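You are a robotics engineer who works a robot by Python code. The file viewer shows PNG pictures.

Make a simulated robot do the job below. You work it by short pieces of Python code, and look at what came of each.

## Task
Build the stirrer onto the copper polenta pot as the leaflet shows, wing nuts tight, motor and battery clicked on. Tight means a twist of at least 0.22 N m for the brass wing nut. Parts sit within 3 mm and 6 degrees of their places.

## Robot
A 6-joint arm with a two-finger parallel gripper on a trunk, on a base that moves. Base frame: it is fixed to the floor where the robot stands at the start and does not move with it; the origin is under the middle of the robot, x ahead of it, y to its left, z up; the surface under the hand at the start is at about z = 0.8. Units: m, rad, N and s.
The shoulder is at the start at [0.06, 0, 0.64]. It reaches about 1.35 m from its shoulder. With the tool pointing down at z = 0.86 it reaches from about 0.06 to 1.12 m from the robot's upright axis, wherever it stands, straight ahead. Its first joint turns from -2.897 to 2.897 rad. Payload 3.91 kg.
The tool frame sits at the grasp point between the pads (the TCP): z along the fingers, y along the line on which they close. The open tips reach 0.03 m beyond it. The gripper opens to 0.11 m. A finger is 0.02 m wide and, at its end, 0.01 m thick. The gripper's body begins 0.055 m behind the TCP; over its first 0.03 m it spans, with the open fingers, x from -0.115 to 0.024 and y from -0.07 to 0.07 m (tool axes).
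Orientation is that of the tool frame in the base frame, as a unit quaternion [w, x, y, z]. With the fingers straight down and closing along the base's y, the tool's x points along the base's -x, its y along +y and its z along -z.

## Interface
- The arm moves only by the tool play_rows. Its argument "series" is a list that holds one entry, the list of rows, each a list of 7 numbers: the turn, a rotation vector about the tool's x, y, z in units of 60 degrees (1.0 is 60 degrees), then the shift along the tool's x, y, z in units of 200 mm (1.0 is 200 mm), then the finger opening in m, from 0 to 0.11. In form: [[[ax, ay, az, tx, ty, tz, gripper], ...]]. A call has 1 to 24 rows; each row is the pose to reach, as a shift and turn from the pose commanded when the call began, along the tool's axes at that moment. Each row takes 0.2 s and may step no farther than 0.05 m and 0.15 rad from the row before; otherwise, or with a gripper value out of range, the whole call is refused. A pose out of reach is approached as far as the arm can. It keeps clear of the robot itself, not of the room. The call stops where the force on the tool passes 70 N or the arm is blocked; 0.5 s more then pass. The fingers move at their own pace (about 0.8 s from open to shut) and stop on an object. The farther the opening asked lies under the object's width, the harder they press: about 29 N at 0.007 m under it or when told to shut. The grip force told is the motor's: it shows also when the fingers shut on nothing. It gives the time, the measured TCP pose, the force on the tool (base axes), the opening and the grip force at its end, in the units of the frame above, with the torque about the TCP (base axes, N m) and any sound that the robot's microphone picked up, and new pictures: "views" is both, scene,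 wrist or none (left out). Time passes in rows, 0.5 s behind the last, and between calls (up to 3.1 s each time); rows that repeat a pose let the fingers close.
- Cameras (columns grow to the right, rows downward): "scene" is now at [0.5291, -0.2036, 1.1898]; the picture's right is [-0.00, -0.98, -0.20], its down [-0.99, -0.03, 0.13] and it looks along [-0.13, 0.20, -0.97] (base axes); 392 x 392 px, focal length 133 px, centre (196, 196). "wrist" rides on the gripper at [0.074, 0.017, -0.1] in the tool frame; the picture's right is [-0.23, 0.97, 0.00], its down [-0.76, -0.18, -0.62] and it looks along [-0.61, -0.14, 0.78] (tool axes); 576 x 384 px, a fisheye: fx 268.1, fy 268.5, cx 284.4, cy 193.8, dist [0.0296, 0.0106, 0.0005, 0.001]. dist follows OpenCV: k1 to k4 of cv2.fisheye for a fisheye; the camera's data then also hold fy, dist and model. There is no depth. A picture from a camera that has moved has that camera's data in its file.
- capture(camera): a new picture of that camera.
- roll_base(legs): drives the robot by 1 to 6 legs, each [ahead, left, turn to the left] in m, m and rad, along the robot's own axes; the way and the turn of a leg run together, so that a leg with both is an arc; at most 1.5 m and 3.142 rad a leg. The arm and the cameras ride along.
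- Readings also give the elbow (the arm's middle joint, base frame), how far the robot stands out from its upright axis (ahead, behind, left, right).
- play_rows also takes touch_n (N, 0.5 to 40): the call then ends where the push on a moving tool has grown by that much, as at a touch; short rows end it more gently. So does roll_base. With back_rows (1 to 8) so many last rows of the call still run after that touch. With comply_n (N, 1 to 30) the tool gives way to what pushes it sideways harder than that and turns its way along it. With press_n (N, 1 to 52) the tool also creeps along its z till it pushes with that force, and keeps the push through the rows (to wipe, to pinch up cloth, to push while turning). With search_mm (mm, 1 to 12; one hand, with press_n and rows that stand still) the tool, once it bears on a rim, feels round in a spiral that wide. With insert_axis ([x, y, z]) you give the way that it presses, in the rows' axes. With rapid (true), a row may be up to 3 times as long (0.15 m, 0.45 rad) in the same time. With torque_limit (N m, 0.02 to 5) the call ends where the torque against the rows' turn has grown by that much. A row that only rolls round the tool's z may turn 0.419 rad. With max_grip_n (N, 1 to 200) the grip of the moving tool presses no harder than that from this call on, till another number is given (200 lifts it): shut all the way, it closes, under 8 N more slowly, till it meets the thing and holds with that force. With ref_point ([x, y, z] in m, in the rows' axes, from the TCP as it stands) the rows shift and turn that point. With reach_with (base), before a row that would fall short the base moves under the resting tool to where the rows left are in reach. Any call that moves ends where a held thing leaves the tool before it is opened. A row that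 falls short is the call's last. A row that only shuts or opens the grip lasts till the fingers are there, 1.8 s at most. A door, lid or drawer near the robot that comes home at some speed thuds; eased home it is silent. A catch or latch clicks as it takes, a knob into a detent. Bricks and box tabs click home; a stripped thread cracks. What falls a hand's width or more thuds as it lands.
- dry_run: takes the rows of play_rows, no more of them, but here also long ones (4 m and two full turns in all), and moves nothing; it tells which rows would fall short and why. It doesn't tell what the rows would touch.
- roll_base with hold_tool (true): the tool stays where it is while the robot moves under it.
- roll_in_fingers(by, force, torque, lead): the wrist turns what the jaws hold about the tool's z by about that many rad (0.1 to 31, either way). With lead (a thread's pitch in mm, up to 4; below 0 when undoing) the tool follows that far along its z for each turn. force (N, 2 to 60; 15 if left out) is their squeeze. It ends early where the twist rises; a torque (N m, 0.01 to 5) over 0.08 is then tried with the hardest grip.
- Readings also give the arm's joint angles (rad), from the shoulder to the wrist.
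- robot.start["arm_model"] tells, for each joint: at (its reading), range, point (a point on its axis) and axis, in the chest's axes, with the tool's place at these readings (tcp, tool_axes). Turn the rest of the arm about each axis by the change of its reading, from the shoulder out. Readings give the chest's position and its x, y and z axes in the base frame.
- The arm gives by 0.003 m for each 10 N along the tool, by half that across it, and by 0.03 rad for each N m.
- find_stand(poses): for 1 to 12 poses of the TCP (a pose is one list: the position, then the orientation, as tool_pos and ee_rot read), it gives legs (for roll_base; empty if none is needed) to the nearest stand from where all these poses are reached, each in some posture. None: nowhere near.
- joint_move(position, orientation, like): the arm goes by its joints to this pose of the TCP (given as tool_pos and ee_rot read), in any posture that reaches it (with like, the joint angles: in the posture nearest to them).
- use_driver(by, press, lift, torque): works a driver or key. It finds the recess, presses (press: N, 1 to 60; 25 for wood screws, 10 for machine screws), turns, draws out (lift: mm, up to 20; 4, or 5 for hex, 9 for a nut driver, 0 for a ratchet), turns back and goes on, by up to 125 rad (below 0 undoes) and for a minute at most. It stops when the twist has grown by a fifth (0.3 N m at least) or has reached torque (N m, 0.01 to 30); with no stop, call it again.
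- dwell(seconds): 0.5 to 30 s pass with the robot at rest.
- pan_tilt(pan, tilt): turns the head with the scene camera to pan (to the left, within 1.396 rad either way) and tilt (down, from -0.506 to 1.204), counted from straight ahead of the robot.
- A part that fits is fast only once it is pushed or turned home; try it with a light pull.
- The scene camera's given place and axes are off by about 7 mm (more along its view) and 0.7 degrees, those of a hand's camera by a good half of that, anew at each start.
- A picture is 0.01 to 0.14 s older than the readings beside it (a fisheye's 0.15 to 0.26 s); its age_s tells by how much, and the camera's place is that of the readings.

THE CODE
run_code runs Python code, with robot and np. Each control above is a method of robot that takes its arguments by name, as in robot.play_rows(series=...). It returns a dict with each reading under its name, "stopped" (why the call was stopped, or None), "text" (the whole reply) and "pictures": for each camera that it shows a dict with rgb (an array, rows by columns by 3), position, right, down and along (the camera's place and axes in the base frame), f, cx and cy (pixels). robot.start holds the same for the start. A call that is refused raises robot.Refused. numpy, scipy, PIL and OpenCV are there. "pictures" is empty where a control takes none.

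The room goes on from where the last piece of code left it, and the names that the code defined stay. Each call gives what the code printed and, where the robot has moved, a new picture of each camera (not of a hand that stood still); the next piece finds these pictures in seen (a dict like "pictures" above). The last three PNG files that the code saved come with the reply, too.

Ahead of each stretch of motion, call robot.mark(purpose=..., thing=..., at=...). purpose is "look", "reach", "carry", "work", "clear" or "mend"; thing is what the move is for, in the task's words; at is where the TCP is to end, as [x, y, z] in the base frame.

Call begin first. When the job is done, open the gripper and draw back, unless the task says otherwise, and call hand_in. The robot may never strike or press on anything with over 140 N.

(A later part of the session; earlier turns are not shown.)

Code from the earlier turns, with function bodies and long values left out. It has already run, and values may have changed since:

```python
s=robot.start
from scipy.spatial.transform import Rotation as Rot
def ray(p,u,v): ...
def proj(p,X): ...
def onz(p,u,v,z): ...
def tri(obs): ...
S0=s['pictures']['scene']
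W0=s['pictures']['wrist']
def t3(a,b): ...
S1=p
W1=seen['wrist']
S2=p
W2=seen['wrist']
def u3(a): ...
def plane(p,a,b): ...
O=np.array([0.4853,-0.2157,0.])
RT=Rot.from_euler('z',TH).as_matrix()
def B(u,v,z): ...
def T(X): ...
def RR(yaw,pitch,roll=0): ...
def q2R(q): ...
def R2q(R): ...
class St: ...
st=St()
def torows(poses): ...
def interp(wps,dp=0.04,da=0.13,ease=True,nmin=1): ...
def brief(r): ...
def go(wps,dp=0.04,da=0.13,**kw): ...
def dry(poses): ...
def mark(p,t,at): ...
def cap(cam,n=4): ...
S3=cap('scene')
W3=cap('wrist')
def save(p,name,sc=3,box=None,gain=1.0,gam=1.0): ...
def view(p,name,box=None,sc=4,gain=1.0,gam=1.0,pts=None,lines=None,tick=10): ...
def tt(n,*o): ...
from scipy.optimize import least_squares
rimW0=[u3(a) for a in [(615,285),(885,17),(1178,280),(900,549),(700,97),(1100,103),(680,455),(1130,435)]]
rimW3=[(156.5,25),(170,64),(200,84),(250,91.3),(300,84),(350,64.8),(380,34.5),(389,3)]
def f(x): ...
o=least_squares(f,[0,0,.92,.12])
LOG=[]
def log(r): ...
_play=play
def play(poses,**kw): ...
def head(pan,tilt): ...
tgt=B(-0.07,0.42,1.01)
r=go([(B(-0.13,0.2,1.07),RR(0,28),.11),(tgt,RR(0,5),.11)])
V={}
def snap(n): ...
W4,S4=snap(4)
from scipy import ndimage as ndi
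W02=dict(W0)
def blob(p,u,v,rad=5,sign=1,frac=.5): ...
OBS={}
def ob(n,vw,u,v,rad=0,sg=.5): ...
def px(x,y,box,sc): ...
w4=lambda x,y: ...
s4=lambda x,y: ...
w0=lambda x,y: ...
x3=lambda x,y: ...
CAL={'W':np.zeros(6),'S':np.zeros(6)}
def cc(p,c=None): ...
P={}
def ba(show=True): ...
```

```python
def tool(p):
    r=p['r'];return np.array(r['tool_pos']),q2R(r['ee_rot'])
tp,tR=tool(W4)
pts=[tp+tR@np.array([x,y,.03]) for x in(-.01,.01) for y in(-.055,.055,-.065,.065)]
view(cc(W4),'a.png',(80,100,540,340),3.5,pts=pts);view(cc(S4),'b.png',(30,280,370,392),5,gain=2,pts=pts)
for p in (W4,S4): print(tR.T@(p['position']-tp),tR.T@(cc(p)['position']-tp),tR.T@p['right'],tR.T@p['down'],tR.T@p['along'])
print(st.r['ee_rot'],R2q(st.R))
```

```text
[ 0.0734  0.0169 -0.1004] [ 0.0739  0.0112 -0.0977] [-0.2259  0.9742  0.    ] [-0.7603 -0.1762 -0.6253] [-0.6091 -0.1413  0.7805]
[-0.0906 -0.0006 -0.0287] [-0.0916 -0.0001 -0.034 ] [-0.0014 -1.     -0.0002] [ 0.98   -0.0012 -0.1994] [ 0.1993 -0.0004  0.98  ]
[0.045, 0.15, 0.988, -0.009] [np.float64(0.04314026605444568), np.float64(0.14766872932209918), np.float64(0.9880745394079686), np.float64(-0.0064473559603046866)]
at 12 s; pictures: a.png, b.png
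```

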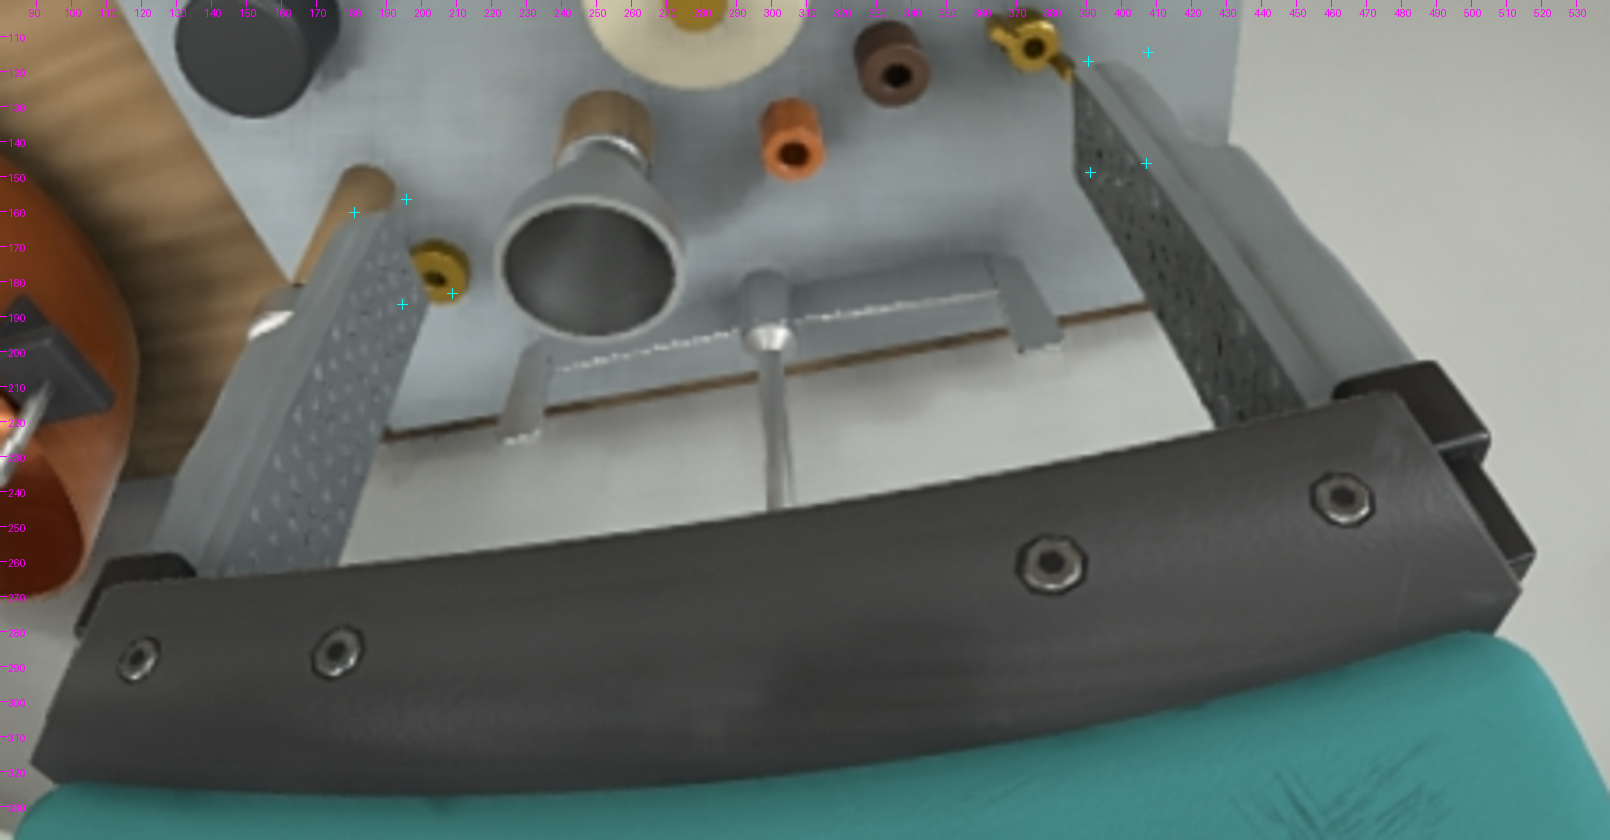

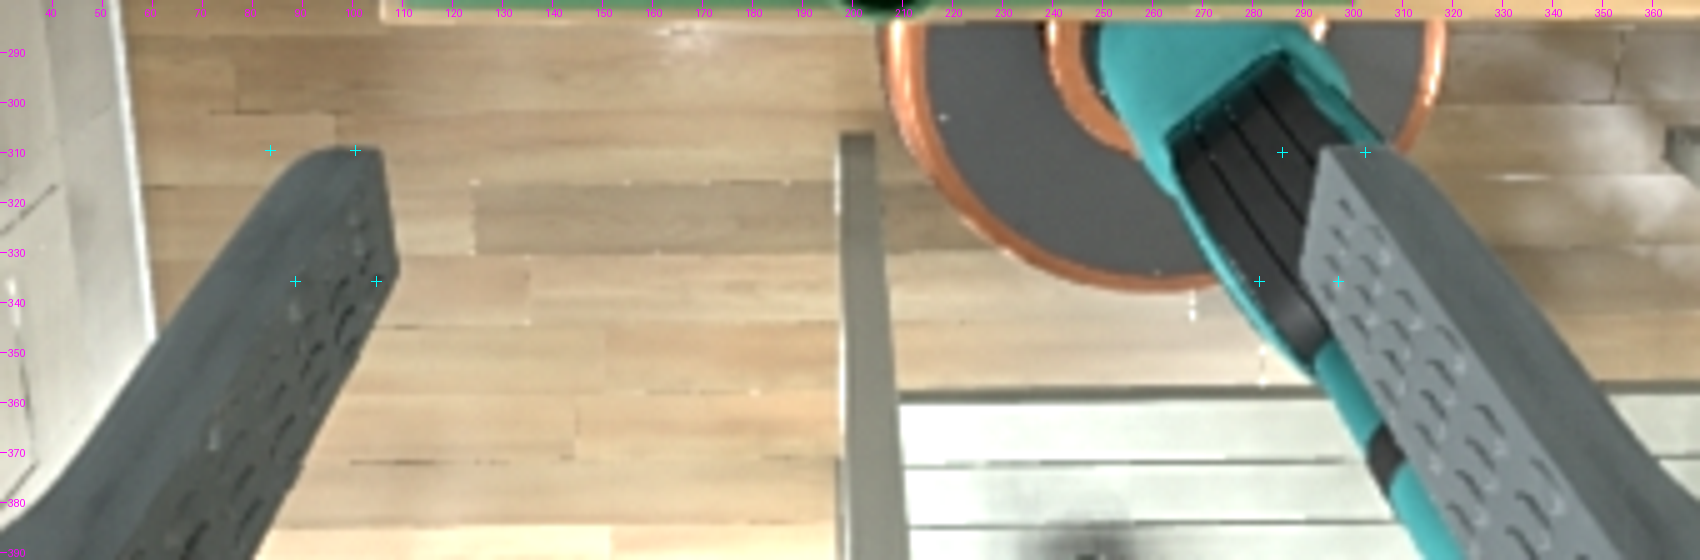

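```python
V['W0']['r']=LOG[0];V['S2']['r']=LOG[0];V['W3']['r']=LOG[1];V['S3']['r']=LOG[1]
def intool(p):
    tp,tR=tool(p);q=dict(p);q['position']=tR.T@(p['position']-tp)
    for k in('right','down','along'):q[k]=tR.T@p[k]
    return q
def meancam(L):
    L=[intool(p) for p in L];q=dict(L[0])
    for k in('position','right','down','along'):q[k]=np.mean([a[k] for a in L],0)
    return q
WT=meancam([V['W0'],V['W3'],W4]);ST=meancam([V['S2'],S4])
print({k:WT[k] for k in('position','right','down','along')});print({k:ST[k] for k in('position','right','down','along')})
scr=[blob(W4,*uv,4)[:2] for uv in [(119.3,288),(176,285.5),(380,260.5),(463,241.8)]];print(scr)
HP=np.array([.0095,.055,.03,.024,-.075,.055,.032]);HP0=HP.copy();HPS=np.array([.001,.0005,.0007,.001,.02,.02,.02])
def handres(cw,cs,h):
    w=cc(WT,cw);s_=cc(ST,cs);xa,ya,za,xs,zs,y1,y2=h
    o=[(proj(w,[xa,-ya,za])-[189.5,159.8])/.5,(proj(w,[-xa,-ya,za])-[202,184.5])/.5,(proj(w,[xa,ya,za])-[385.7,119.3])/.5,(proj(w,[-xa,ya,za])-[386.3,149])/.5,
       (proj(s_,[-xa,ya,za])-[105.8,309.2])/.5,(proj(s_,[xa,ya,za])-[109.3,333.8])/.5,(proj(s_,[-xa,-ya,za])-[293.7,308.8])/.5,(proj(s_,[xa,-ya,za])-[289.3,333.3])/.5]
    o+=[(proj(w,[xs,y,zs])-uv)/.7 for y,uv in zip((-y1,-y2,y2,y1),scr)]
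    return np.r_[np.concatenate(o),(h-HP0)/HPS]
def ba(show=True):
    global HP
    names=[n for n in OBS if len(OBS[n])>1]
    x0=np.r_[CAL['W'],CAL['S'],np.concatenate([tri([(cc(vw),o[0],o[1]) for vw,o in OBS[n].items()])[0] for n in names]),HP]
    vs={vw for n in names for vw in OBS[n]}
    D={vw:(np.array([i for i,n in enumerate(names) if vw in OBS[n]]),np.array([OBS[n][vw] for n in names if vw in OBS[n]])) for vw in vs}
    def f(x):
        X=x[12:-7].reshape(-1,3)
        o=[((proj(cc(vw,x[:6] if vw[0]=='W' else x[6:12]),X[ii])-a[:,:2])/a[:,2:]).ravel() for vw,(ii,a) in D.items()]
        return np.r_[np.concatenate(o),x[:3]/.003,x[3:6]/.007,x[6:9]/.005,x[9:12]/.012,handres(x[:6],x[6:12],x[-7:])]
    o=least_squares(f,x0,loss='soft_l1',f_scale=1.5,x_scale=.001);x=o.x;sd=np.sqrt(np.diag(np.linalg.inv(o.jac.T@o.jac)))
    CAL['W']=x[:6];CAL['S']=x[6:12];HP=x[-7:];print('W',x[:6],sd[:6]);print('S',x[6:12],sd[6:12]);print('hand',HP,np.round(handres(x[:6],x[6:12],HP),1))
    for i,n in enumerate(names):
        X=x[12+3*i:15+3*i];P[n]=T(X)
        if show is True or (show and n in show): print(n,P[n],np.round(sd[12+3*i:15+3*i]*1e3,1),'maxres %.1f'%max(np.linalg.norm(proj(cc(vw),X)-o_[:2]) for vw,o_ in OBS[n].items()))
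ba()
w=cc(WT)
def onx(p,u,v,x):
    d=ray(p,u,v);return p['position']+d*(x-p['position'][0])/d[0]
for n,uv,x in[('rail low R',(478,212),.024),('rail low L',(111,266.5),.024),('rail up R',(514,268),.024),('rail up L',(88,317),.024),('carr R',(505,224),.014),('carr R low',(490,203),.014),('teal R',(510,280),.028),('teal R2',(556,383),.03),('teal L2',(68,383),.03),('fing step',(421,141),.01),('fing step2',(433,141.5),.01),('fing top',(483,203),.01)]: print(n,onx(w,*uv,x))
```

```text
{'position': array([ 0.0739,  0.0171, -0.1009]), 'right': array([-0.2268,  0.9739, -0.0016]), 'down': array([-0.7604, -0.1781, -0.6245]), 'along': array([-0.6085, -0.1404,  0.781 ])}
{'position': array([-0.0903, -0.0003, -0.0285]), 'right': array([-0.0007, -1.    , -0.0001]), 'down': array([ 0.9799, -0.0006, -0.1998]), 'along': array([ 0.1998, -0.0002,  0.9799])}
[(np.float64(118.67886597938141), np.float64(287.5064432989691)), (np.float64(175.49035369774919), np.float64(285.65514469453376)), (np.float64(379.90845070422534), np.float64(260.23826291079814)), (np.float64(463.3320209973753), np.float64(241.50669291338588))]
W [-0.0023 -0.002   0.0013 -0.0165  0.0042  0.0018] [0.0002 0.0005 0.0004 0.0021 0.0008 0.0007]
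S [-0.0041  0.0006 -0.0063  0.007   0.0089 -0.0065] [0.0002 0.0004 0.0004 0.0016 0.0008 0.0007]
hand [ 0.0094  0.0562  0.0299  0.0244 -0.0647  0.0462  0.0253] [ 0.2 -0.2  0.1 -0.  -0.5  0.1 -0.2 -0.2 -0.3 -0.3  0.1  0.   0.1  0.3
 -0.2  0.2 -0.1  0.6  0.3  0.2  0.2 -0.2 -0.2 -0.4 -0.1  2.5 -0.1  0.4
  0.5 -0.4 -0.3]
bR [-0.1325  0.2484  0.833 ] [0.5 0.4 0.5] maxres 0.4
bT [-0.1324  0.3175  0.833 ] [0.4 0.3 0.5] maxres 0.3
bC [-0.1326  0.4014  0.8336] [0.4 0.3 0.6] maxres 0.3
bF [-0.1324  0.4856  0.8331] [0.5 0.7 0.9] maxres 0.2
bL [-0.1319  0.5542  0.8338] [0.5 1.  1.1] maxres 0.2
washer [0.0618 0.2735 0.8209] [0.7 0.7 1.1] maxres 0.2
sp1 [0.0084 0.4649 0.8313] [0.5 0.3 1. ] maxres 0.3
sp2 [0.0829 0.5804 0.8326] [1.7 2.1 3.4] maxres 0.1
coup [0.0302 0.4259 0.8339] [0.6 0.4 1.2] maxres 0.2
wn1 [0.0107 0.5141 0.8249] [0.6 0.4 1.1] maxres 0.1
wn2 [-0.0533  0.568   0.8246] [0.5 0.6 1. ] maxres 0.2
thermo [0.0169 0.2617 0.9027] [0.4 0.5 0.5] maxres 0.9
motortop [-0.0579  0.4127  0.8889] [0.4 0.4 0.7] maxres 0.4
funnel [0.0165 0.3615 0.8917] [0.6 0.4 0.7] maxres 1.4
trayFR [-0.172   0.2026  0.8088] [0.7 0.6 0.8] maxres 1.1
trayFL [-0.1719  0.6013  0.8102] [0.9 2.  2. ] maxres 0.5
trayBL [0.1514 0.5926 0.8197] [2.9 2.4 3.8] maxres 0.2
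trayBR [0.1564 0.2034 0.8116] [0.9 0.6 0.9] maxres 0.7
padtop [0.1059 0.4013 0.9553] [0.7 0.4 0.8] maxres 0.2
studLtop [0.0014 0.1533 0.95  ] [0.6 0.6 0.6] maxres 0.8
studLbase [0.0016 0.1527 0.9095] [0.9 0.7 0.9] maxres 0.9
studRtop [ 0.0012 -0.1531  0.9502] [0.6 0.7 0.9] maxres 0.6
pin [ 0.0037 -0.0001  0.8353] [0.9 0.7 3.2] maxres 0.4
red1 [ 0.0335 -0.2903  0.811 ] [0.9 1.7 1.9] maxres 0.7
red2 [-0.0621 -0.2889  0.8132] [1.3 2.3 3.4] maxres 0.3
rail low R [ 0.024   0.055  -0.0568]
rail low L [ 0.024  -0.0546 -0.056 ]
rail up R [ 0.024   0.0551 -0.075 ]
rail up L [ 0.024  -0.0551 -0.0747]
carr R [ 0.014   0.0691 -0.0558]
carr R low [ 0.014   0.0692 -0.0463]
teal R [ 0.028   0.0496 -0.0791]
teal R2 [ 0.03    0.0476 -0.1002]
teal L2 [ 0.03   -0.0453 -0.0951]
fing step [0.01   0.0646 0.0021]
fing step2 [0.01   0.0698 0.0001]
fing top [ 0.01    0.0701 -0.0421]
at 12 s; pictures: none, as the robot has not moved
```

```python
def Bv(a): return np.asarray(a)@RT.T+O
def circ(c,z,r,n=48):
    t=np.linspace(0,2*np.pi,n);return Bv(np.c_[c[0]+r*np.cos(t),c[1]+r*np.sin(t),np.full(n,z)])
def oz(vw,uv,z): return T(onz(cc(vw),*uv,z))
def tt(n,*o):
    X,res=tri([(cc(vw),*uv) for vw,uv in o]);print(n,T(X),res);return T(X)
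def dia(n,vw,a,b,z): print(n,'dia',np.linalg.norm(oz(vw,a,z)-oz(vw,b,z)))
P['batt']=tt('batt',('W4',w4(312,404)),('S4',s4(1209,905)),('W0',w0(440,461)))
dia('batt','S4',s4(1138,905),s4(1280,900),P['batt'][2])
P['motor']=tt('motor',('W4',w4(765,337)),('S4',s4(762,941)),('W0',w0(860,617)))
dia('motor','S4',s4(656,938),s4(869,938),P['motor'][2]);dia('motorpin','S4',s4(736,948),s4(795,948),.887)
dia('washer','S4',s4(1115,537),s4(1194,533),.82);dia('washer hole','S4',s4(1141,536),s4(1171,534),.82)
dia('sp','S4',s4(565,686),s4(639,686),.832);dia('sp','W4',w4(931,423),w4(1001,423),.832);dia('sp hole','W4',w4(951,424),w4(982,424),.832)
dia('coup','S4',s4(684,622),s4(750,622),.834);dia('coup hole','W4',w4(848,503),w4(879,503),.834)
dia('funnel','S4',s4(858,661),s4(1096,661),.8917);dia('thermo','S4',s4(1428,585),s4(1412,743),.902)
dia('wn hub','W4',w4(1226,201),w4(1279,201),.824);dia('wn hole','W4',w4(1241,201),w4(1266,201),.824)
dia('ring out','S4',s4(710,1092),s4(864,1092),.843);dia('bridge w','S4',s4(600,1008),s4(600,1158),.833);dia('bridge l','S4',s4(299,1085),s4(1261,1083),.833)
for n,vw in(('bR','W4'),('bT','W4'),('bC','W4'),('bF','S4'),('bL','S4')):
    u,v,_=OBS[n][vw];d=blob(V[vw],u,v,9 if n in('bC','bF') else 6)[2];a=np.cross(oz(vw,(u+1,v),.833)-oz(vw,(u,v),.833),oz(vw,(u,v+1),.833)-oz(vw,(u,v),.833));print(n,d*np.sqrt(abs(a[2])))
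tt('wn2 wing a',('W4',w4(1298,171)),('S4',s4(260,897)),('W0',w0(1045,655)))
tt('wn2 wing b',('W4',w4(1219,238)),('S4',s4(343,836)))
tt('wn1 wing b',('W4',w4(1068,380)),('S4',s4(492,712)))
tt('wn1 wing a',('W0',w0(877,822)),('S4',s4(415,650)))
tt('pad tipL',('W4',w4(1132,696)),('S4',s4(390,314)));tt('pad tipR',('W4',w4(570,794)),('S4',s4(1224,321)))
tt('pad hubtop',('W4',w4(840,686)),('S4',s4(797,368)));tt('pad kneeL',('W4',w4(1064,640)),('S4',s4(501,371)))
dia('pad hub','S4',s4(764,372),s4(830,372),.84);dia('pad shaft','S4',s4(848,40),s4(917,55),.95)
tt('cradle',('W4',w4(1099,67)),('S4',s4(455,990)))
# shelf
def planeT(vw,a,b):
    p=cc(vw);n=np.cross(ray(p,*a),ray(p,*b));n/=np.linalg.norm(n);return n@RT,n@RT@T(p['position'])
def edge(L,vs):
    for v in vs:
        A=np.array([[n[0],n[2]] for n,d in L]);b=np.array([d-n[1]*v for n,d in L]);x=np.linalg.lstsq(A,b,rcond=None)[0];print(v,x,A@x-b)
a3=lambda x,y:px(x,y,(100,0),6);b3=lambda x,y:px(x,y,(340,0),6)
edge([planeT('W3',a3(620,1107),b3(933,797)),planeT('W0',x3(320,563),x3(1250,610)),planeT('S2',x3(0,300),x3(1170,680)),planeT('S3',(0,322),(373,322.5))],(-.2,0,.2))
print('shelf ends',oz('W3',b3(933,797),1.054),oz('S3',(373,322.5),1.054),oz('W0',x3(320,563),1.054),'back',oz('W3',b3(650,780),1.054))
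print('wall',oz('S4',s4(800,218),.804),oz('W4',w4(1000,698),.804))
tt('mill nut',('W0',x3(70,393)),('W3',(49,192)));tt('hopper c',('W0',x3(130,350)),('W3',(47,163)))
L=[circ(P['washer'],z,.012) for z in(.811,.820)]+[circ(P['sp1'],z,.011) for z in(.811,.832)]+[circ(P['coup'],z,.0095) for z in(.811,.834)]+[circ(P['batt'],z,.022) for z in(.811,P['batt'][2])]+[circ(P['motortop'],z,.025) for z in(.811,P['motor'][2])]+[circ(P['padtop'],z,.009) for z in(.811,.84)]
view(cc(W4),'a.png',(110,30,440,240),5,lines=L)
```

```text
batt [-0.0626  0.2616  0.8426] [[0.2, 0.3], [0.0, -0.1], [0.1, -0.3]]
batt dia 0.04771461851004239
motor [-0.0591  0.4126  0.8791] [[-0.1, -1.0], [0.3, -0.2], [0.1, 0.4]]
motor dia 0.05868356421490309
motorpin dia 0.015549463035874914
washer dia 0.027679969699737503
washer hole dia 0.010510841613286269
sp dia 0.024698258539673817
sp dia 0.023617072445928537
sp hole dia 0.010465321330500306
coup dia 0.02171393014949521
coup hole dia 0.01072881590442937
funnel dia 0.05876594411284432
thermo dia 0.03651531472019494
wn hub dia 0.01880428077293589
wn hole dia 0.008875141442625063
ring out dia 0.05248526639266112
bridge w dia 0.05653530970624952
bridge l dia 0.3428150184303271
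bR 0.008406800736925015
bT 0.005395224442322972
bC 0.01136444825056963
bF 0.01909297057738059
bL 0.0074678807128122126
wn2 wing a [-0.0631  0.5813  0.8312] [[1.1, 0.8], [1.2, -0.4], [0.4, -0.4]]
wn2 wing b [-0.0432  0.5547  0.8285] [[0.6, 0.1], [0.4, 0.0]]
wn1 wing b [-0.0001  0.5018  0.8282] [[0.8, 0.1], [0.6, 0.1]]
wn1 wing a [0.0207 0.526  0.8325] [[-0.0, 0.0], [-0.0, 0.1]]
pad tipL [0.1046 0.509  0.8759] [[-0.4, -0.1], [-0.5, -0.2]]
pad tipR [0.1057 0.2932 0.8752] [[0.7, -0.6], [1.2, -0.4]]
pad hubtop [0.1064 0.4017 0.8426] [[-0.1, 0.0], [-0.1, -0.0]]
pad kneeL [0.1055 0.492  0.8406] [[0.1, 0.0], [0.1, 0.0]]
pad hub dia 0.020411800511740127
pad shaft dia 0.010183906178836232
cradle [-0.1005  0.5198  0.8257] [[0.3, 0.0], [0.2, -0.0]]
-0.2 [0.0429 1.0565] [-0.0001  0.0008 -0.0001  0.0008]
0 [0.043  1.0567] [-0.0001  0.0009 -0.0001  0.0009]
0.2 [0.0431 1.057 ] [-0.0002  0.001  -0.0001  0.001 ]
shelf ends [0.0587 0.2579 1.054 ] [ 0.0452 -0.2151  1.054 ] [ 0.0439 -0.2156  1.054 ] back [0.0081 0.159  1.054 ]
wall [0.1732 0.3973 0.804 ] [0.1718 0.4682 0.804 ]
mill nut [-0.02   -0.3427  1.0316] [[-0.2, -0.1], [0.1, -0.1]]
hopper c [-0.0187 -0.3487  0.9874] [[-0.8, -0.4], [0.8, -0.4]]
at 12 s; pictures: a.png
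```

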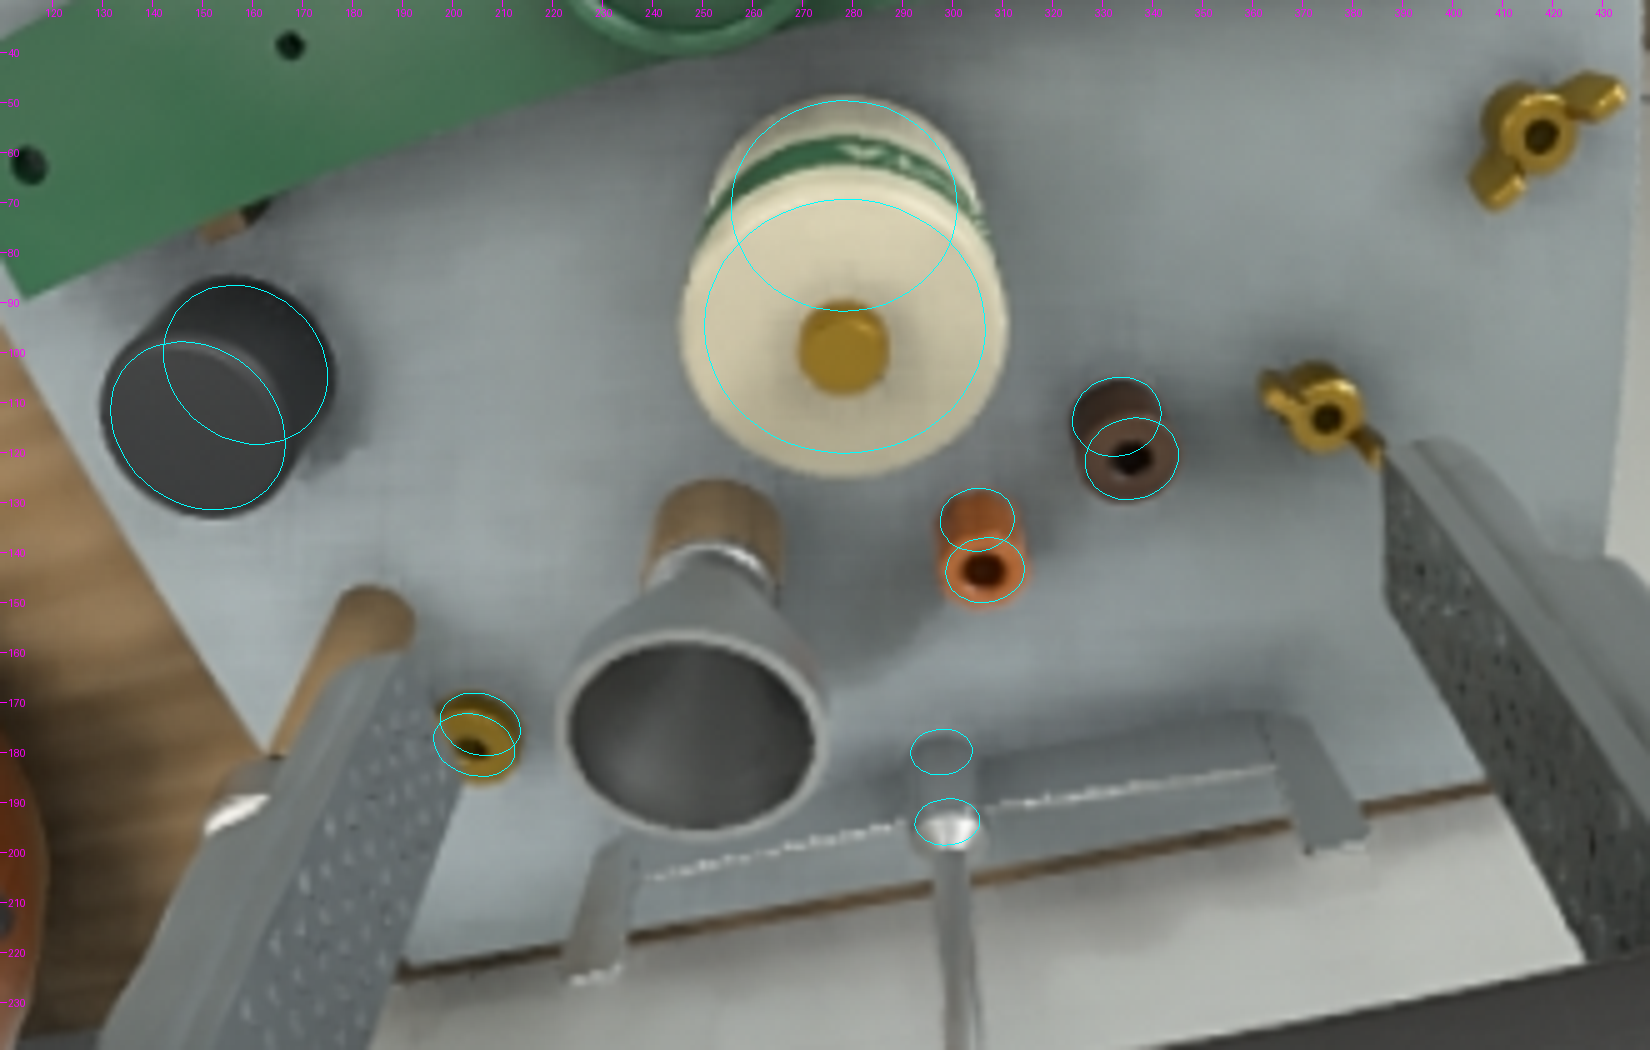

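```python
AM=s['arm_model'];Q0=np.array(AM['at']);QR=np.array(AM['range']);AP=np.array(AM['point']);AA=np.array(AM['axis']);CH=np.array(s['chest position']);CA=np.array(s['chest axes']).T
def fk(q):
    R=np.eye(3);t=np.zeros(3);pts=[]
    for i in range(7):
        pts.append(R@AP[i]+t)
        if i==2: continue
        Ri=Rot.from_rotvec(AA[i]/np.linalg.norm(AA[i])*(q[i]-Q0[i])).as_matrix();t=R@(AP[i]-Ri@AP[i])+t;R=R@Ri
    return CH+CA@(R@np.array(AM['tcp'])+t),CA@R@np.array(AM['tool_axes']).T,np.array(pts)@CA.T+CH
def ik(p,R,q=None):
    q=np.array(st.r['joint angles'] if q is None else q,float);J=[0,1,3,4,5,6]
    def e(q):
        a,b,_=fk(q);return np.r_[p-a,.3*Rot.from_matrix(R@b.T).as_rotvec()]
    for _ in range(40):
        e0=e(q)
        if np.linalg.norm(e0)<2e-4:break
        M=np.array([(e0-e(q+1e-4*np.eye(7)[j]))/1e-4 for j in J]).T;d=np.linalg.solve(M.T@M+1e-5*np.eye(6),M.T@e0);q[J]+=d*min(1,.4/abs(d).max())
    return q
print(fk(st.r['joint angles'])[0],st.r['tool_pos'],fk(st.r['joint angles'])[2][3],st.r['elbow'])
def boxpts(lo,hi,d=.005):
    g=[np.linspace(a,b,max(2,int(np.ceil((b-a)/d))+1)) for a,b in zip(lo,hi)];X=np.stack(np.meshgrid(*g),-1).reshape(-1,3)
    return X[(np.isclose(X,lo)|np.isclose(X,hi)).any(1)]
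HB=boxpts([-.037,-.042,-.02],[.037,.042,.102],.008)
BODY=np.r_[boxpts([-.024,-.055,-.076],[.024,.055,-.055]),boxpts([-.031,-.05,-.14],[.031,.05,-.077],.007),boxpts([-.085,-.025,-.155],[0,.025,-.104],.01)]
def hand(g,tilt=.2,pan=0):
    o={};F=[]
    f=np.r_[boxpts([-.01,g/2,0],[.01,g/2+.01,.03],.004),boxpts([-.01,g/2,-.046],[.01,g/2+.015,0]),boxpts([-.014,g/2,-.075],[.014,g/2+.015,-.046])]
    o['fing']=(np.r_[f,f*[1,-1,1]],0);o['body']=(BODY,0)
    Rh=Rot.from_euler('x',-pan).as_matrix()@Rot.from_euler('y',tilt).as_matrix()
    o['head']=(HB@Rh.T+[-.085,0,-.129],0)
    o['wcam']=(np.array([[.082,.018,-.111],[.05,.01,-.115]]),.027)
    o['wrist']=(np.array([[0,0,-.14],[0,0,-.16],[0,0,-.18]]),.046);o['wj']=(np.array([[0,0,-.205]]),.058)
    return o
def sbox(lo,hi):
    lo=np.array(lo);hi=np.array(hi)
    def f(X):
        q=np.abs(X-(lo+hi)/2)-(hi-lo)/2;return np.linalg.norm(np.maximum(q,0),axis=1)+np.minimum(q.max(1),0)
    return f
def scyl(c,r,z0,z1,r0=None):
    def f(X):
        rr=np.hypot(X[:,0]-c[0],X[:,1]-c[1]);a=rr-r if r0 is None else np.maximum(rr-r,r0-rr);b=np.maximum(X[:,2]-z1,z0-X[:,2])
        return np.hypot(np.maximum(a,0),np.maximum(b,0))+np.minimum(np.maximum(a,b),0)
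    return f
def un(*fs): return lambda X:np.min([f(X) for f in fs],0)
C0=np.array([.0015,0.]);ZT=.812
_lf=sbox([0,-.215,1.07],[.2,.225,1.38])
OB=dict(table=sbox([-.19,-1,.7],[.2,.6,.806]),tray=sbox([-.172,.202,.8],[.157,.602,ZT]),wall=lambda X:.17-X[:,0],shelf=sbox([.043,-.225,1.055],[.2,.243,1.073]),
 leaflet=lambda X:_lf(X-np.c_[.06+.24*(X[:,2]-1.07),0*X[:,:2]]),
 pot=un(scyl(C0,.131,.85,.913,.122),scyl(C0,.128,.8,.85,.108),scyl(C0,.11,.8,.811)),earL=sbox([-.022,.128,.88],[.025,.172,.909]),earR=sbox([-.022,-.172,.88],[.025,-.128,.909]),
 studL=scyl([.0014,.1532],.004,.9,.951),studR=scyl([.0014,-.1532],.004,.9,.951),
 mill=un(scyl([-.018,-.345],.055,.8,.94),scyl([-.018,-.345],.068,.94,.992),scyl([-.018,-.345],.022,.99,1.045),sbox([-.05,-.52,1.0],[.02,-.345,1.03]),scyl([-.02,-.49],.03,1.0,1.1)),
 shelf2=sbox([.04,-1.0,1.03],[.2,-.42,1.38]),
 washer=scyl(P['washer'],.014,ZT,.821),sp1=scyl(P['sp1'],.012,ZT,.832),sp2=scyl(P['sp2'],.012,ZT,.832),coup=scyl(P['coup'],.011,ZT,.834),wn1=scyl(P['wn1'],.02,ZT,.836),wn2=scyl(P['wn2'],.02,ZT,.836),
 thermo=un(scyl(P['thermo'],.0185,.885,.903),scyl(P['thermo'],.012,ZT,.89)),funnel=un(scyl(P['funnel'],.0295,.865,.893),scyl(P['funnel'],.02,ZT,.87)),
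 motor=un(scyl(P['motortop'],.0295,ZT,.881),scyl(P['motortop'],.008,ZT,.89)),batt=scyl(P['batt'],.024,ZT,.845),bridge=un(sbox([-.161,.229,.82],[-.104,.573,.834]),scyl(P['bC'],.027,.82,.845)),
 paddle=un(scyl(P['padtop'],.005,ZT,.957),sbox([.103,.292,ZT],[.109,.51,.842]),sbox([.103,.292,ZT],[.109,.315,.877]),sbox([.103,.488,ZT],[.109,.51,.877])))
def clear(pT,R,g,tilt=.2,pan=0,skip=(),n=4,arm=False,H=None):
    H=H or hand(g,tilt,pan);Rt=RT.T@R;o=[];L=[(k,X@Rt.T+pT,r) for k,(X,r) in H.items()]
    if arm:
        q=ik(Bv(pT),R);J=T(fk(q)[2]);L.append(('fore',np.linspace(J[5],J[3],30),.055));L.append(('upper',np.linspace(J[1],J[3],30),.07))
    for k,X,r in L:
        for m,f in OB.items():
            if m in skip or (k,m) in skip: continue
            o.append((round(float(f(X).min()-r)*1e3,1),k,m))
    o=sorted(o)[:n]
    return (o,np.round(q,2)) if arm else o
def tcp(c,R,gp): return np.asarray(c,float)-RT.T@R@np.asarray(gp,float)
FT=(('fing','tray'),('fing','table'))
import time;t0=time.time()
for a in (-20,-12,-5,0,5,12,20):
    best=[]
    for tilt in(-.3,.2,.5):
        H=hand(.04,tilt)
        for yaw in range(-180,180,15):
            R=RR(yaw,a);c=[*P['washer'][:2],ZT+.002+.01*abs(np.sin(np.radians(a)))]
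            best.append((clear(tcp(c,R,[0,0,.03]),R,.04,H=H,skip=FT+('washer',),n=2),yaw,tilt))
    print(a);[print('   ',b) for b in sorted(best,reverse=True)[:4]]
print(time.time()-t0)
```

```text
[0.5392 0.2075 1.0124] [0.54, 0.2072, 1.0116] [ 0.0227 -0.0166  1.233 ] [0.0245, -0.0157, 1.2309]
-20
    ([(-3.9, 'body', 'funnel'), (-3.0, 'head', 'paddle')], 75, -0.3)
    ([(-5.0, 'head', 'funnel'), (-3.9, 'body', 'funnel')], 75, 0.5)
    ([(-5.0, 'head', 'funnel'), (-3.9, 'body', 'funnel')], 75, 0.2)
    ([(-9.0, 'body', 'thermo'), (-8.1, 'head', 'thermo')], -165, 0.5)
-12
    ([(-2.3, 'head', 'funnel'), (-2.2, 'head', 'paddle')], 75, -0.3)
    ([(-4.9, 'head', 'funnel'), (-2.0, 'head', 'paddle')], 75, 0.5)
    ([(-5.0, 'head', 'funnel'), (-2.9, 'head', 'paddle')], 75, 0.2)
    ([(-6.8, 'head', 'wall'), (-3.9, 'head', 'paddle')], 60, 0.5)
-5
    ([(-7.3, 'wj', 'shelf'), (-4.6, 'head', 'funnel')], 75, -0.3)
    ([(-7.3, 'wj', 'shelf'), (-5.0, 'head', 'funnel')], 75, 0.5)
    ([(-7.3, 'wj', 'shelf'), (-5.0, 'head', 'funnel')], 75, 0.2)
    ([(-9.3, 'wj', 'shelf'), (-3.7, 'head', 'paddle')], 60, 0.5)
0
    ([(-26.9, 'wj', 'shelf'), (-5.1, 'wj', 'leaflet')], 165, -0.3)
    ([(-26.9, 'wj', 'shelf'), (-5.1, 'wj', 'leaflet')], 60, 0.5)
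    ([(-26.9, 'wj', 'shelf'), (-5.1, 'wj', 'leaflet')], 60, 0.2)
    ([(-26.9, 'wj', 'shelf'), (-5.1, 'wj', 'leaflet')], 60, -0.3)
5
    ([(-6.8, 'fing', 'thermo'), (-6.6, 'wj', 'shelf')], -90, 0.2)
    ([(-6.8, 'fing', 'thermo'), (-6.6, 'wj', 'shelf')], -90, -0.3)
    ([(-7.3, 'wj', 'shelf'), (-6.5, 'head', 'thermo')], -105, 0.2)
    ([(-7.3, 'wj', 'shelf'), (-6.8, 'fing', 'thermo')], -75, 0.2)
12
    ([(-1.6, 'head', 'earL'), (0.2, 'head', 'studL')], -120, -0.3)
    ([(-4.7, 'head', 'earL'), (-1.4, 'fing', 'thermo')], -90, -0.3)
    ([(-5.3, 'wcam', 'paddle'), (-3.5, 'head', 'studL')], -105, -0.3)
    ([(-6.9, 'fing', 'thermo'), (-2.8, 'body', 'thermo')], -75, -0.3)
20
    ([(-1.3, 'body', 'funnel'), (1.4, 'head', 'thermo')], -120, -0.3)
    ([(-1.4, 'fing', 'thermo'), (-0.8, 'body', 'thermo')], -75, -0.3)
    ([(-5.7, 'wcam', 'paddle'), (2.5, 'body', 'thermo')], -90, -0.3)
    ([(-5.9, 'head', 'thermo'), (-1.4, 'fing', 'thermo')], -75, 0.2)
3.322723150253296
at 12 s; pictures: none, as the robot has not moved
```

```python
t0=time.time()
HS=[(-.5,0),(.2,0),(.45,0),(-.5,1.39),(-.5,-1.39),(.3,1.39),(.3,-1.39),(-.5,.7),(-.5,-.7)]
HH={h:hand(.038,*h) for h in HS}
for a in (-30,-25,-20,-15,-10,10,15,20,25,30,35,40):
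    best=[];b2=[]
    for h,H in HH.items():
        for yaw in range(-180,180,6):
            R=RR(yaw,a);c=[*P['washer'][:2],ZT+.0015+.0095*abs(np.sin(np.radians(a)))]
            best.append((clear(tcp(c,R,[0,0,.03]),R,.04,H=H,skip=FT+('washer',),n=3),yaw,h))
            if yaw%12==0: b2.append((clear(tcp([*C0,.83],R,[0,0,.03]),R,.04,H=H,skip=FT,n=2),yaw,h))
    print(a);[print('   ',b) for b in sorted(best,reverse=True)[:3]];[print('   P',b) for b in sorted(b2,reverse=True)[:2]]
print(time.time()-t0)
```

```text
-30
    ([(-3.7, 'head', 'funnel'), (-3.0, 'head', 'paddle'), (-2.2, 'body', 'funnel')], 102, (0.3, -1.39))
    ([(-4.7, 'head', 'funnel'), (-2.7, 'head', 'paddle'), (-2.2, 'body', 'funnel')], 102, (-0.5, -1.39))
    ([(-4.8, 'body', 'funnel'), (-3.6, 'head', 'paddle'), (-1.3, 'head', 'funnel')], 96, (-0.5, -1.39))
   P ([(-3.8, 'head', 'pot'), (-0.0, 'body', 'pot')], 168, (-0.5, 1.39))
   P ([(-3.8, 'head', 'pot'), (-0.0, 'body', 'pot')], 168, (-0.5, -1.39))
-25
    ([(-0.5, 'head', 'funnel'), (1.0, 'head', 'paddle'), (1.7, 'body', 'thermo')], 102, (-0.5, -1.39))
    ([(-1.3, 'head', 'paddle'), (-0.3, 'head', 'funnel'), (1.7, 'body', 'thermo')], 102, (0.3, -1.39))
    ([(-1.7, 'head', 'funnel'), (-1.3, 'head', 'paddle'), (-0.3, 'body', 'thermo')], 108, (0.3, -1.39))
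   P ([(-3.8, 'head', 'pot'), (3.7, 'body', 'pot')], 168, (-0.5, 1.39))
   P ([(-3.8, 'head', 'pot'), (3.7, 'body', 'pot')], 168, (-0.5, -1.39))
-20
    ([(-0.6, 'head', 'paddle'), (0.2, 'body', 'thermo'), (2.3, 'fing', 'thermo')], 96, (0.3, -1.39))
    ([(-1.3, 'head', 'paddle'), (-0.7, 'body', 'thermo'), (0.8, 'fing', 'thermo')], 102, (0.3, -1.39))
    ([(-2.4, 'fing', 'thermo'), (-1.5, 'body', 'thermo'), (3.1, 'head', 'funnel')], 108, (-0.5, -1.39))
   P ([(-3.4, 'head', 'pot'), (13.8, 'body', 'pot')], 168, (-0.5, 1.39))
   P ([(-3.4, 'head', 'pot'), (13.8, 'body', 'pot')], 168, (-0.5, -1.39))
-15
    ([(1.3, 'body', 'thermo'), (1.4, 'head', 'funnel'), (3.3, 'body', 'paddle')], 84, (0.3, 1.39))
    ([(0.0, 'body', 'thermo'), (1.6, 'head', 'funnel'), (2.5, 'fing', 'thermo')], 90, (0.3, 1.39))
    ([(0.0, 'body', 'thermo'), (0.8, 'head', 'paddle'), (1.6, 'head', 'funnel')], 90, (-0.5, 1.39))
   P ([(-3.5, 'head', 'pot'), (16.4, 'fing', 'pot')], 168, (-0.5, 1.39))
   P ([(-3.5, 'head', 'pot'), (16.4, 'fing', 'pot')], 168, (-0.5, -1.39))
-10
    ([(-0.9, 'head', 'paddle'), (3.0, 'body', 'funnel'), (5.4, 'body', 'thermo')], 60, (-0.5, 1.39))
    ([(-1.2, 'head', 'paddle'), (1.7, 'body', 'thermo'), (3.3, 'body', 'funnel')], 66, (-0.5, 1.39))
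    ([(-1.3, 'head', 'paddle'), (-1.2, 'head', 'funnel'), (-0.8, 'body', 'thermo')], 78, (-0.5, 0))
   P ([(2.2, 'head', 'pot'), (17.3, 'fing', 'pot')], 168, (-0.5, 1.39))
   P ([(2.2, 'head', 'pot'), (17.3, 'fing', 'pot')], 168, (-0.5, -1.39))
10
    ([(4.7, 'body', 'funnel'), (4.8, 'wcam', 'wall'), (6.1, 'wj', 'shelf')], -126, (0.3, 1.39))
    ([(4.7, 'body', 'funnel'), (4.8, 'wcam', 'wall'), (6.1, 'wj', 'shelf')], -126, (0.3, -1.39))
    ([(4.7, 'body', 'funnel'), (4.8, 'wcam', 'wall'), (6.1, 'wj', 'shelf')], -126, (-0.5, 1.39))
   P ([(17.3, 'fing', 'pot'), (17.3, 'wcam', 'pot')], 24, (0.45, 0))
   P ([(17.3, 'fing', 'pot'), (17.3, 'wcam', 'pot')], 24, (0.2, 0))
15
    ([(-0.1, 'body', 'funnel'), (7.8, 'wcam', 'wall'), (9.4, 'fing', 'paddle')], -120, (0.3, 1.39))
    ([(-0.1, 'body', 'funnel'), (7.8, 'wcam', 'wall'), (9.4, 'fing', 'paddle')], -120, (0.3, -1.39))
    ([(-0.1, 'body', 'funnel'), (7.8, 'wcam', 'wall'), (9.4, 'fing', 'paddle')], -120, (-0.5, 1.39))
   P ([(5.3, 'wcam', 'pot'), (16.4, 'fing', 'pot')], 48, (0.45, 0))
   P ([(5.3, 'wcam', 'pot'), (16.4, 'fing', 'pot')], 48, (0.2, 0))
20
    ([(0.2, 'body', 'thermo'), (2.3, 'fing', 'thermo'), (7.4, 'wcam', 'paddle')], -84, (-0.5, 0))
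    ([(0.2, 'body', 'thermo'), (2.3, 'fing', 'thermo'), (6.2, 'head', 'shelf')], -84, (-0.5, -1.39))
    ([(0.2, 'body', 'thermo'), (2.3, 'fing', 'thermo'), (5.5, 'head', 'shelf')], -84, (0.3, -1.39))
   P ([(-5.5, 'wcam', 'pot'), (15.6, 'fing', 'pot')], 60, (0.45, 0))
   P ([(-5.5, 'wcam', 'pot'), (15.6, 'fing', 'pot')], 60, (0.2, 0))
25
    ([(1.7, 'body', 'thermo'), (1.7, 'fing', 'thermo'), (4.1, 'body', 'funnel')], -78, (-0.5, 0))
    ([(1.7, 'body', 'thermo'), (1.7, 'fing', 'thermo'), (4.1, 'body', 'funnel')], -78, (-0.5, -0.7))
    ([(1.7, 'body', 'thermo'), (1.7, 'fing', 'thermo'), (2.5, 'head', 'shelf')], -78, (0.3, -1.39))
   P ([(-16.1, 'wcam', 'pot'), (14.8, 'fing', 'pot')], 60, (0.45, 0))
   P ([(-16.1, 'wcam', 'pot'), (14.8, 'fing', 'pot')], 60, (0.3, 1.39))
30
    ([(-1.5, 'body', 'funnel'), (-1.1, 'wcam', 'funnel'), (0.9, 'fing', 'thermo')], -72, (0.3, 1.39))
    ([(-1.5, 'body', 'funnel'), (-1.1, 'wcam', 'funnel'), (0.9, 'fing', 'thermo')], -72, (0.3, -1.39))
    ([(-1.5, 'body', 'funnel'), (-1.1, 'wcam', 'funnel'), (0.9, 'fing', 'thermo')], -72, (-0.5, 1.39))
   P ([(-15.3, 'wcam', 'pot'), (14.0, 'fing', 'pot')], 60, (0.45, 0))
   P ([(-15.3, 'wcam', 'pot'), (14.0, 'fing', 'pot')], 60, (0.3, 1.39))
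35
    ([(-7.9, 'body', 'funnel'), (-3.9, 'wcam', 'funnel'), (-0.2, 'fing', 'funnel')], -78, (0.3, 1.39))
    ([(-7.9, 'body', 'funnel'), (-3.9, 'wcam', 'funnel'), (-0.2, 'fing', 'funnel')], -78, (0.3, -1.39))
    ([(-7.9, 'body', 'funnel'), (-3.9, 'wcam', 'funnel'), (-0.2, 'fing', 'funnel')], -78, (-0.5, 1.39))
   P ([(-19.9, 'wcam', 'pot'), (11.8, 'body', 'pot')], 60, (0.45, 0))
   P ([(-19.9, 'wcam', 'pot'), (11.8, 'body', 'pot')], 60, (0.3, 1.39))
40
    ([(-6.0, 'wcam', 'pot'), (-2.6, 'wj', 'shelf'), (3.5, 'wj', 'wall')], 108, (-0.5, 0))
    ([(-6.0, 'wcam', 'pot'), (-2.6, 'wj', 'shelf'), (2.8, 'head', 'shelf')], 108, (-0.5, 0.7))
    ([(-6.0, 'wcam', 'pot'), (-2.6, 'wj', 'shelf'), (2.8, 'head', 'shelf')], 108, (-0.5, -0.7))
   P ([(-26.1, 'wcam', 'pot'), (2.3, 'body', 'pot')], 60, (0.45, 0))
   P ([(-26.1, 'wcam', 'pot'), (2.3, 'body', 'pot')], 60, (0.3, 1.39))
64.07489943504333
at 12 s; pictures: none, as the robot has not moved
```

```python
from scipy.optimize import minimize
def RX(b): return Rot.from_euler('x',np.radians(b)).as_matrix()
for h in [(.3,1.39),(.3,-1.39),(0,1.39),(0,-1.39),(-.5,0)]:
    H=hand(.038,*h)
    def f(x):
        R=RR(x[0],x[1]);c=[*P['washer'][:2],ZT+.0035]
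        return -min(clear(tcp(c,R,[np.clip(x[2],-3,3)*1e-3,0,.03])+[0,0,dz],R,.04,H=H,skip=FT+('washer',),n=1)[0][0] for dz in(0,.03,.06,.09))
    o=minimize(f,[-124,11,0],method='Nelder-Mead',options=dict(initial_simplex=[[-124,11,0],[-118,11,0],[-124,14,0],[-124,11,2]],maxfev=80))
    x=o.x;R=RR(x[0],x[1]);print(h,x)
    for dz in(0,.03,.06,.09): print('  ',clear(tcp([*P['washer'][:2],ZT+.0035+dz],R,[np.clip(x[2],-3,3)*1e-3,0,.03]),R,.04,H=H,skip=FT+('washer',),n=5,arm=False))
print(ik(Bv(tcp([*P['washer'][:2],.82],R,[0,0,.03])),RR(-100,11)))
```

```text
(0.3, 1.39) [-131.4707    1.5907    3.972 ]
   [(-24.5, 'wj', 'shelf'), (-3.2, 'wj', 'leaflet'), (-2.0, 'wrist', 'shelf'), (-1.8, 'body', 'thermo'), (5.2, 'fing', 'thermo')]
   [(-24.0, 'wj', 'shelf'), (-13.3, 'wrist', 'shelf'), (-6.8, 'wj', 'leaflet'), (6.7, 'wrist', 'leaflet'), (8.2, 'fing', 'thermo')]
   [(-13.8, 'wrist', 'shelf'), (-8.9, 'head', 'shelf'), (-7.9, 'wj', 'shelf'), (-6.8, 'body', 'shelf'), (-6.5, 'wj', 'leaflet')]
   [(-24.5, 'head', 'leaflet'), (-14.1, 'wrist', 'shelf'), (-8.8, 'body', 'shelf'), (-8.8, 'head', 'shelf'), (-6.4, 'body', 'leaflet')]
(0.3, -1.39) [-124.0214   10.877     0.2946]
   [(3.6, 'body', 'funnel'), (6.5, 'wcam', 'wall'), (8.7, 'body', 'thermo'), (9.6, 'wj', 'shelf'), (12.9, 'fing', 'thermo')]
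   [(-5.9, 'head', 'shelf'), (6.5, 'wcam', 'wall'), (9.1, 'wj', 'shelf'), (11.7, 'body', 'shelf'), (12.9, 'fing', 'thermo')]
   [(-8.1, 'body', 'shelf'), (-6.6, 'head', 'shelf'), (1.8, 'body', 'leaflet'), (5.9, 'head', 'leaflet'), (6.5, 'wcam', 'wall')]
   [(-7.8, 'head', 'shelf'), (-6.7, 'body', 'shelf'), (1.7, 'head', 'leaflet'), (3.4, 'body', 'leaflet'), (6.5, 'wcam', 'wall')]
(0, 1.39) [-119.7569    0.0901   -4.485 ]
   [(-24.2, 'wj', 'shelf'), (-3.0, 'wj', 'leaflet'), (-2.5, 'body', 'thermo'), (-1.4, 'wrist', 'shelf'), (3.2, 'fing', 'thermo')]
   [(-23.7, 'wj', 'shelf'), (-12.6, 'wrist', 'shelf'), (-6.5, 'wj', 'leaflet'), (7.2, 'fing', 'thermo'), (7.4, 'wrist', 'leaflet')]
   [(-12.6, 'wrist', 'shelf'), (-8.7, 'head', 'shelf'), (-7.7, 'wj', 'shelf'), (-6.2, 'wj', 'leaflet'), (-5.6, 'body', 'shelf')]
   [(-24.4, 'head', 'leaflet'), (-12.5, 'wrist', 'shelf'), (-8.7, 'head', 'shelf'), (-7.9, 'body', 'shelf'), (-4.8, 'wj', 'leaflet')]
(0, -1.39) [-122.7569   10.8021    0.3032]
   [(3.2, 'body', 'funnel'), (7.9, 'body', 'thermo'), (8.4, 'wcam', 'wall'), (9.9, 'wj', 'shelf'), (12.3, 'fing', 'thermo')]
   [(-5.4, 'head', 'shelf'), (8.4, 'wcam', 'wall'), (9.4, 'wj', 'shelf'), (11.8, 'body', 'shelf'), (12.3, 'fing', 'thermo')]
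   [(-8.1, 'body', 'shelf'), (-6.1, 'head', 'shelf'), (1.5, 'body', 'leaflet'), (7.2, 'fing', 'thermo'), (8.4, 'head', 'leaflet')]
   [(-7.5, 'head', 'shelf'), (-6.7, 'body', 'shelf'), (2.6, 'body', 'leaflet'), (3.8, 'head', 'leaflet'), (7.3, 'fing', 'thermo')]
(-0.5, 0) [-124.625    11.5208    0.0139]
   [(-3.4, 'head', 'earL'), (-3.0, 'head', 'studL'), (3.4, 'body', 'funnel'), (4.8, 'wcam', 'wall'), (10.2, 'body', 'thermo')]
   [(-2.4, 'head', 'shelf'), (0.7, 'head', 'studL'), (4.8, 'wcam', 'wall'), (11.2, 'body', 'shelf'), (11.2, 'wj', 'shelf')]
   [(-8.6, 'head', 'shelf'), (-8.5, 'body', 'shelf'), (-3.1, 'head', 'leaflet'), (3.8, 'body', 'leaflet'), (4.8, 'wcam', 'wall')]
   [(-8.6, 'head', 'shelf'), (-7.3, 'head', 'leaflet'), (-7.1, 'body', 'shelf'), (2.7, 'body', 'leaflet'), (4.8, 'wcam', 'wall')]
[-0.1114  0.0416  0.      1.9465 -0.1678  1.2641  2.2131]
at 12 s; pictures: none, as the robot has not moved
```

```python
def grid(lo,hi,skip,d=.003):
    g=[np.arange(a,b+d,d) for a,b in zip(lo,hi)];X=np.stack(np.meshgrid(*g,indexing='ij'),-1);sh=X.shape[:3];X=X.reshape(-1,3);D=np.full(len(X),1.,np.float32)
    for i in range(0,len(X),200000):
        for m,f in OB.items():
            if m not in skip: D[i:i+200000]=np.minimum(D[i:i+200000],f(X[i:i+200000]))
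    D=D.reshape(sh);lo=np.array(lo)
    return lambda X:ndi.map_coordinates(D,((X-lo)/d).T,order=1,mode='nearest')
t0=time.time()
G=grid([-.15,.08,.8],[.18,.55,1.25],('washer','tray','table'));print(time.time()-t0)
def flat(H): return np.concatenate([X for X,r in H.values()]),np.concatenate([np.full(len(X),r) for X,r in H.values()])
def fc(x,FH):
    Rt=RT.T@RR(x[3],x[4]);return (G((FH[0]-[0,0,.03])@Rt.T+np.array(x[:3])*1e-3)-FH[1]).min()*1e3
goal=np.array([P['washer'][0]*1e3,P['washer'][1]*1e3,ZT*1e3+3.5,-125,10])
res={}
for h in [(.3,1.39),(.3,-1.39),(.6,-1.39),(.6,1.39)]:
    FH=flat(hand(.038,*h));x=goal.copy();path=[x.copy()];print(h,fc(x,FH))
    for k in range(13):
        z=x[2]+(4 if k<2 else 8 if k<8 else 15)
        def f(y):
            d=(y-x[[0,1,3,4]])/[10,10,15,4]
            return -min(fc([y[0],y[1],z,y[2],y[3]],FH),18)+.7*d@d
        y0=x[[0,1,3,4]];os=[minimize(f,y0,method='Nelder-Mead',options=dict(initial_simplex=np.r_[[y0],y0+np.diag(sg)],maxfev=200)) for sg in([5,5,10,3],[-5,10,25,-3],[5,15,-10,6])]
        y=min(os,key=lambda o:o.fun).x;x=np.array([y[0],y[1],z,y[2],y[3]]);path.append(x.copy());print('  ',np.round(x,1),round(fc(x,FH),1))
    res[h]=path
print(time.time()-t0)
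```

```text
2.8295845985412598
(0.3, 1.39) 4.659309983253479
   [  71.5  274.4  819.5 -116.1    9.9] 9.2
   [  68.9  273.9  823.5 -116.1   10.4] 11.2
   [  56.   285.1  831.5 -124.5    8.9] 13.9
   [  52.   291.   839.5 -131.6    7.1] 11.8
   [  51.3  296.5  847.5 -140.     4.8] 8.6
   [  51.2  301.2  855.5 -152.2    1.8] 6.1
   [  62.9  307.3  863.5 -187.1   -4.9] 13.2
   [  67.   314.2  871.5 -193.5   -7.1] 18.0
   [  66.3  315.5  886.5 -192.    -7.6] 18.0
   [  65.7  316.7  901.5 -190.1   -7.9] 18.0
   [  65.7  316.7  916.5 -190.    -7.9] 18.0
   [  65.7  316.7  931.5 -190.    -7.9] 18.5
   [  65.7  316.7  946.5 -190.    -7.9] 18.0
(0.3, -1.39) 4.659309983253479
   [  71.5  274.4  819.5 -116.1    9.9] 9.2
   [  68.9  273.9  823.5 -116.1   10.4] 11.2
   [  62.3  285.2  831.5 -119.9    7.4] 10.3
   [  48.7  290.5  839.5 -135.1    7.5] 10.9
   [  43.7  287.5  847.5 -137.4    8.9] 11.5
   [  37.8  284.6  855.5 -138.7   11.3] 12.1
   [  38.3  286.1  863.5 -139.    11.2] 11.4
   [  38.9  288.3  871.5 -138.5   11.2] 11.4
   [  38.9  292.6  886.5 -135.3   13.1] 11.9
   [  37.   295.4  901.5 -134.5   14. ] 11.7
   [  30.2  302.9  916.5 -136.5   14. ] 18.0
   [  29.8  303.7  931.5 -136.6   14.1] 18.0
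   [  29.8  303.7  946.5 -136.6   14.1] 18.1
(0.6, -1.39) 4.659309983253479
   [  71.5  274.4  819.5 -116.1    9.9] 9.2
   [  68.9  274.   823.5 -116.1   10.4] 11.2
   [  65.4  282.6  831.5 -117.     7.6] 9.3
   [  65.2  291.2  839.5 -115.2    3.9] 4.5
   [  53.6  298.2  847.5 -138.5    3.9] 8.5
   [  51.7  296.   855.5 -139.3    4.5] 9.2
   [  47.3  291.9  863.5 -140.3    5.8] 10.5
   [  48.8  294.8  871.5 -141.     3.8] 11.9
   [  49.2  300.8  886.5 -140.7    5.2] 9.3
   [  47.7  302.7  901.5 -141.     5.3] 10.3
   [  39.9  311.3  916.5 -141.2    5.3] 18.0
   [  39.5  312.2  931.5 -141.4    5.4] 18.0
   [  39.5  312.9  946.5 -141.3    5.5] 18.0
(0.6, 1.39) 4.659309983253479
   [  71.5  274.4  819.5 -116.1    9.9] 9.2
   [  68.9  273.9  823.5 -116.1   10.4] 11.2
   [  57.1  284.9  831.5 -123.7    8.8] 13.8
   [  53.1  291.5  839.5 -130.7    6.9] 12.0
   [  52.   296.8  847.5 -139.2    4.6] 8.7
   [  54.4  303.4  855.5 -145.5    1.2] 5.8
   [  54.8  308.3  863.5 -148.4   -3. ] 2.1
   [  66.2  315.8  871.5 -195.7   -6.8] 18.0
   [  65.6  317.2  886.5 -194.1   -7.1] 18.0
   [  65.1  318.7  901.5 -192.    -7.4] 18.0
   [  65.1  318.7  916.5 -192.    -7.4] 18.0
   [  65.1  318.7  931.5 -192.    -7.4] 18.6
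   [  65.1  318.7  946.5 -192.    -7.4] 19.8
10.652312517166138
at 12 s; pictures: none, as the robot has not moved
```

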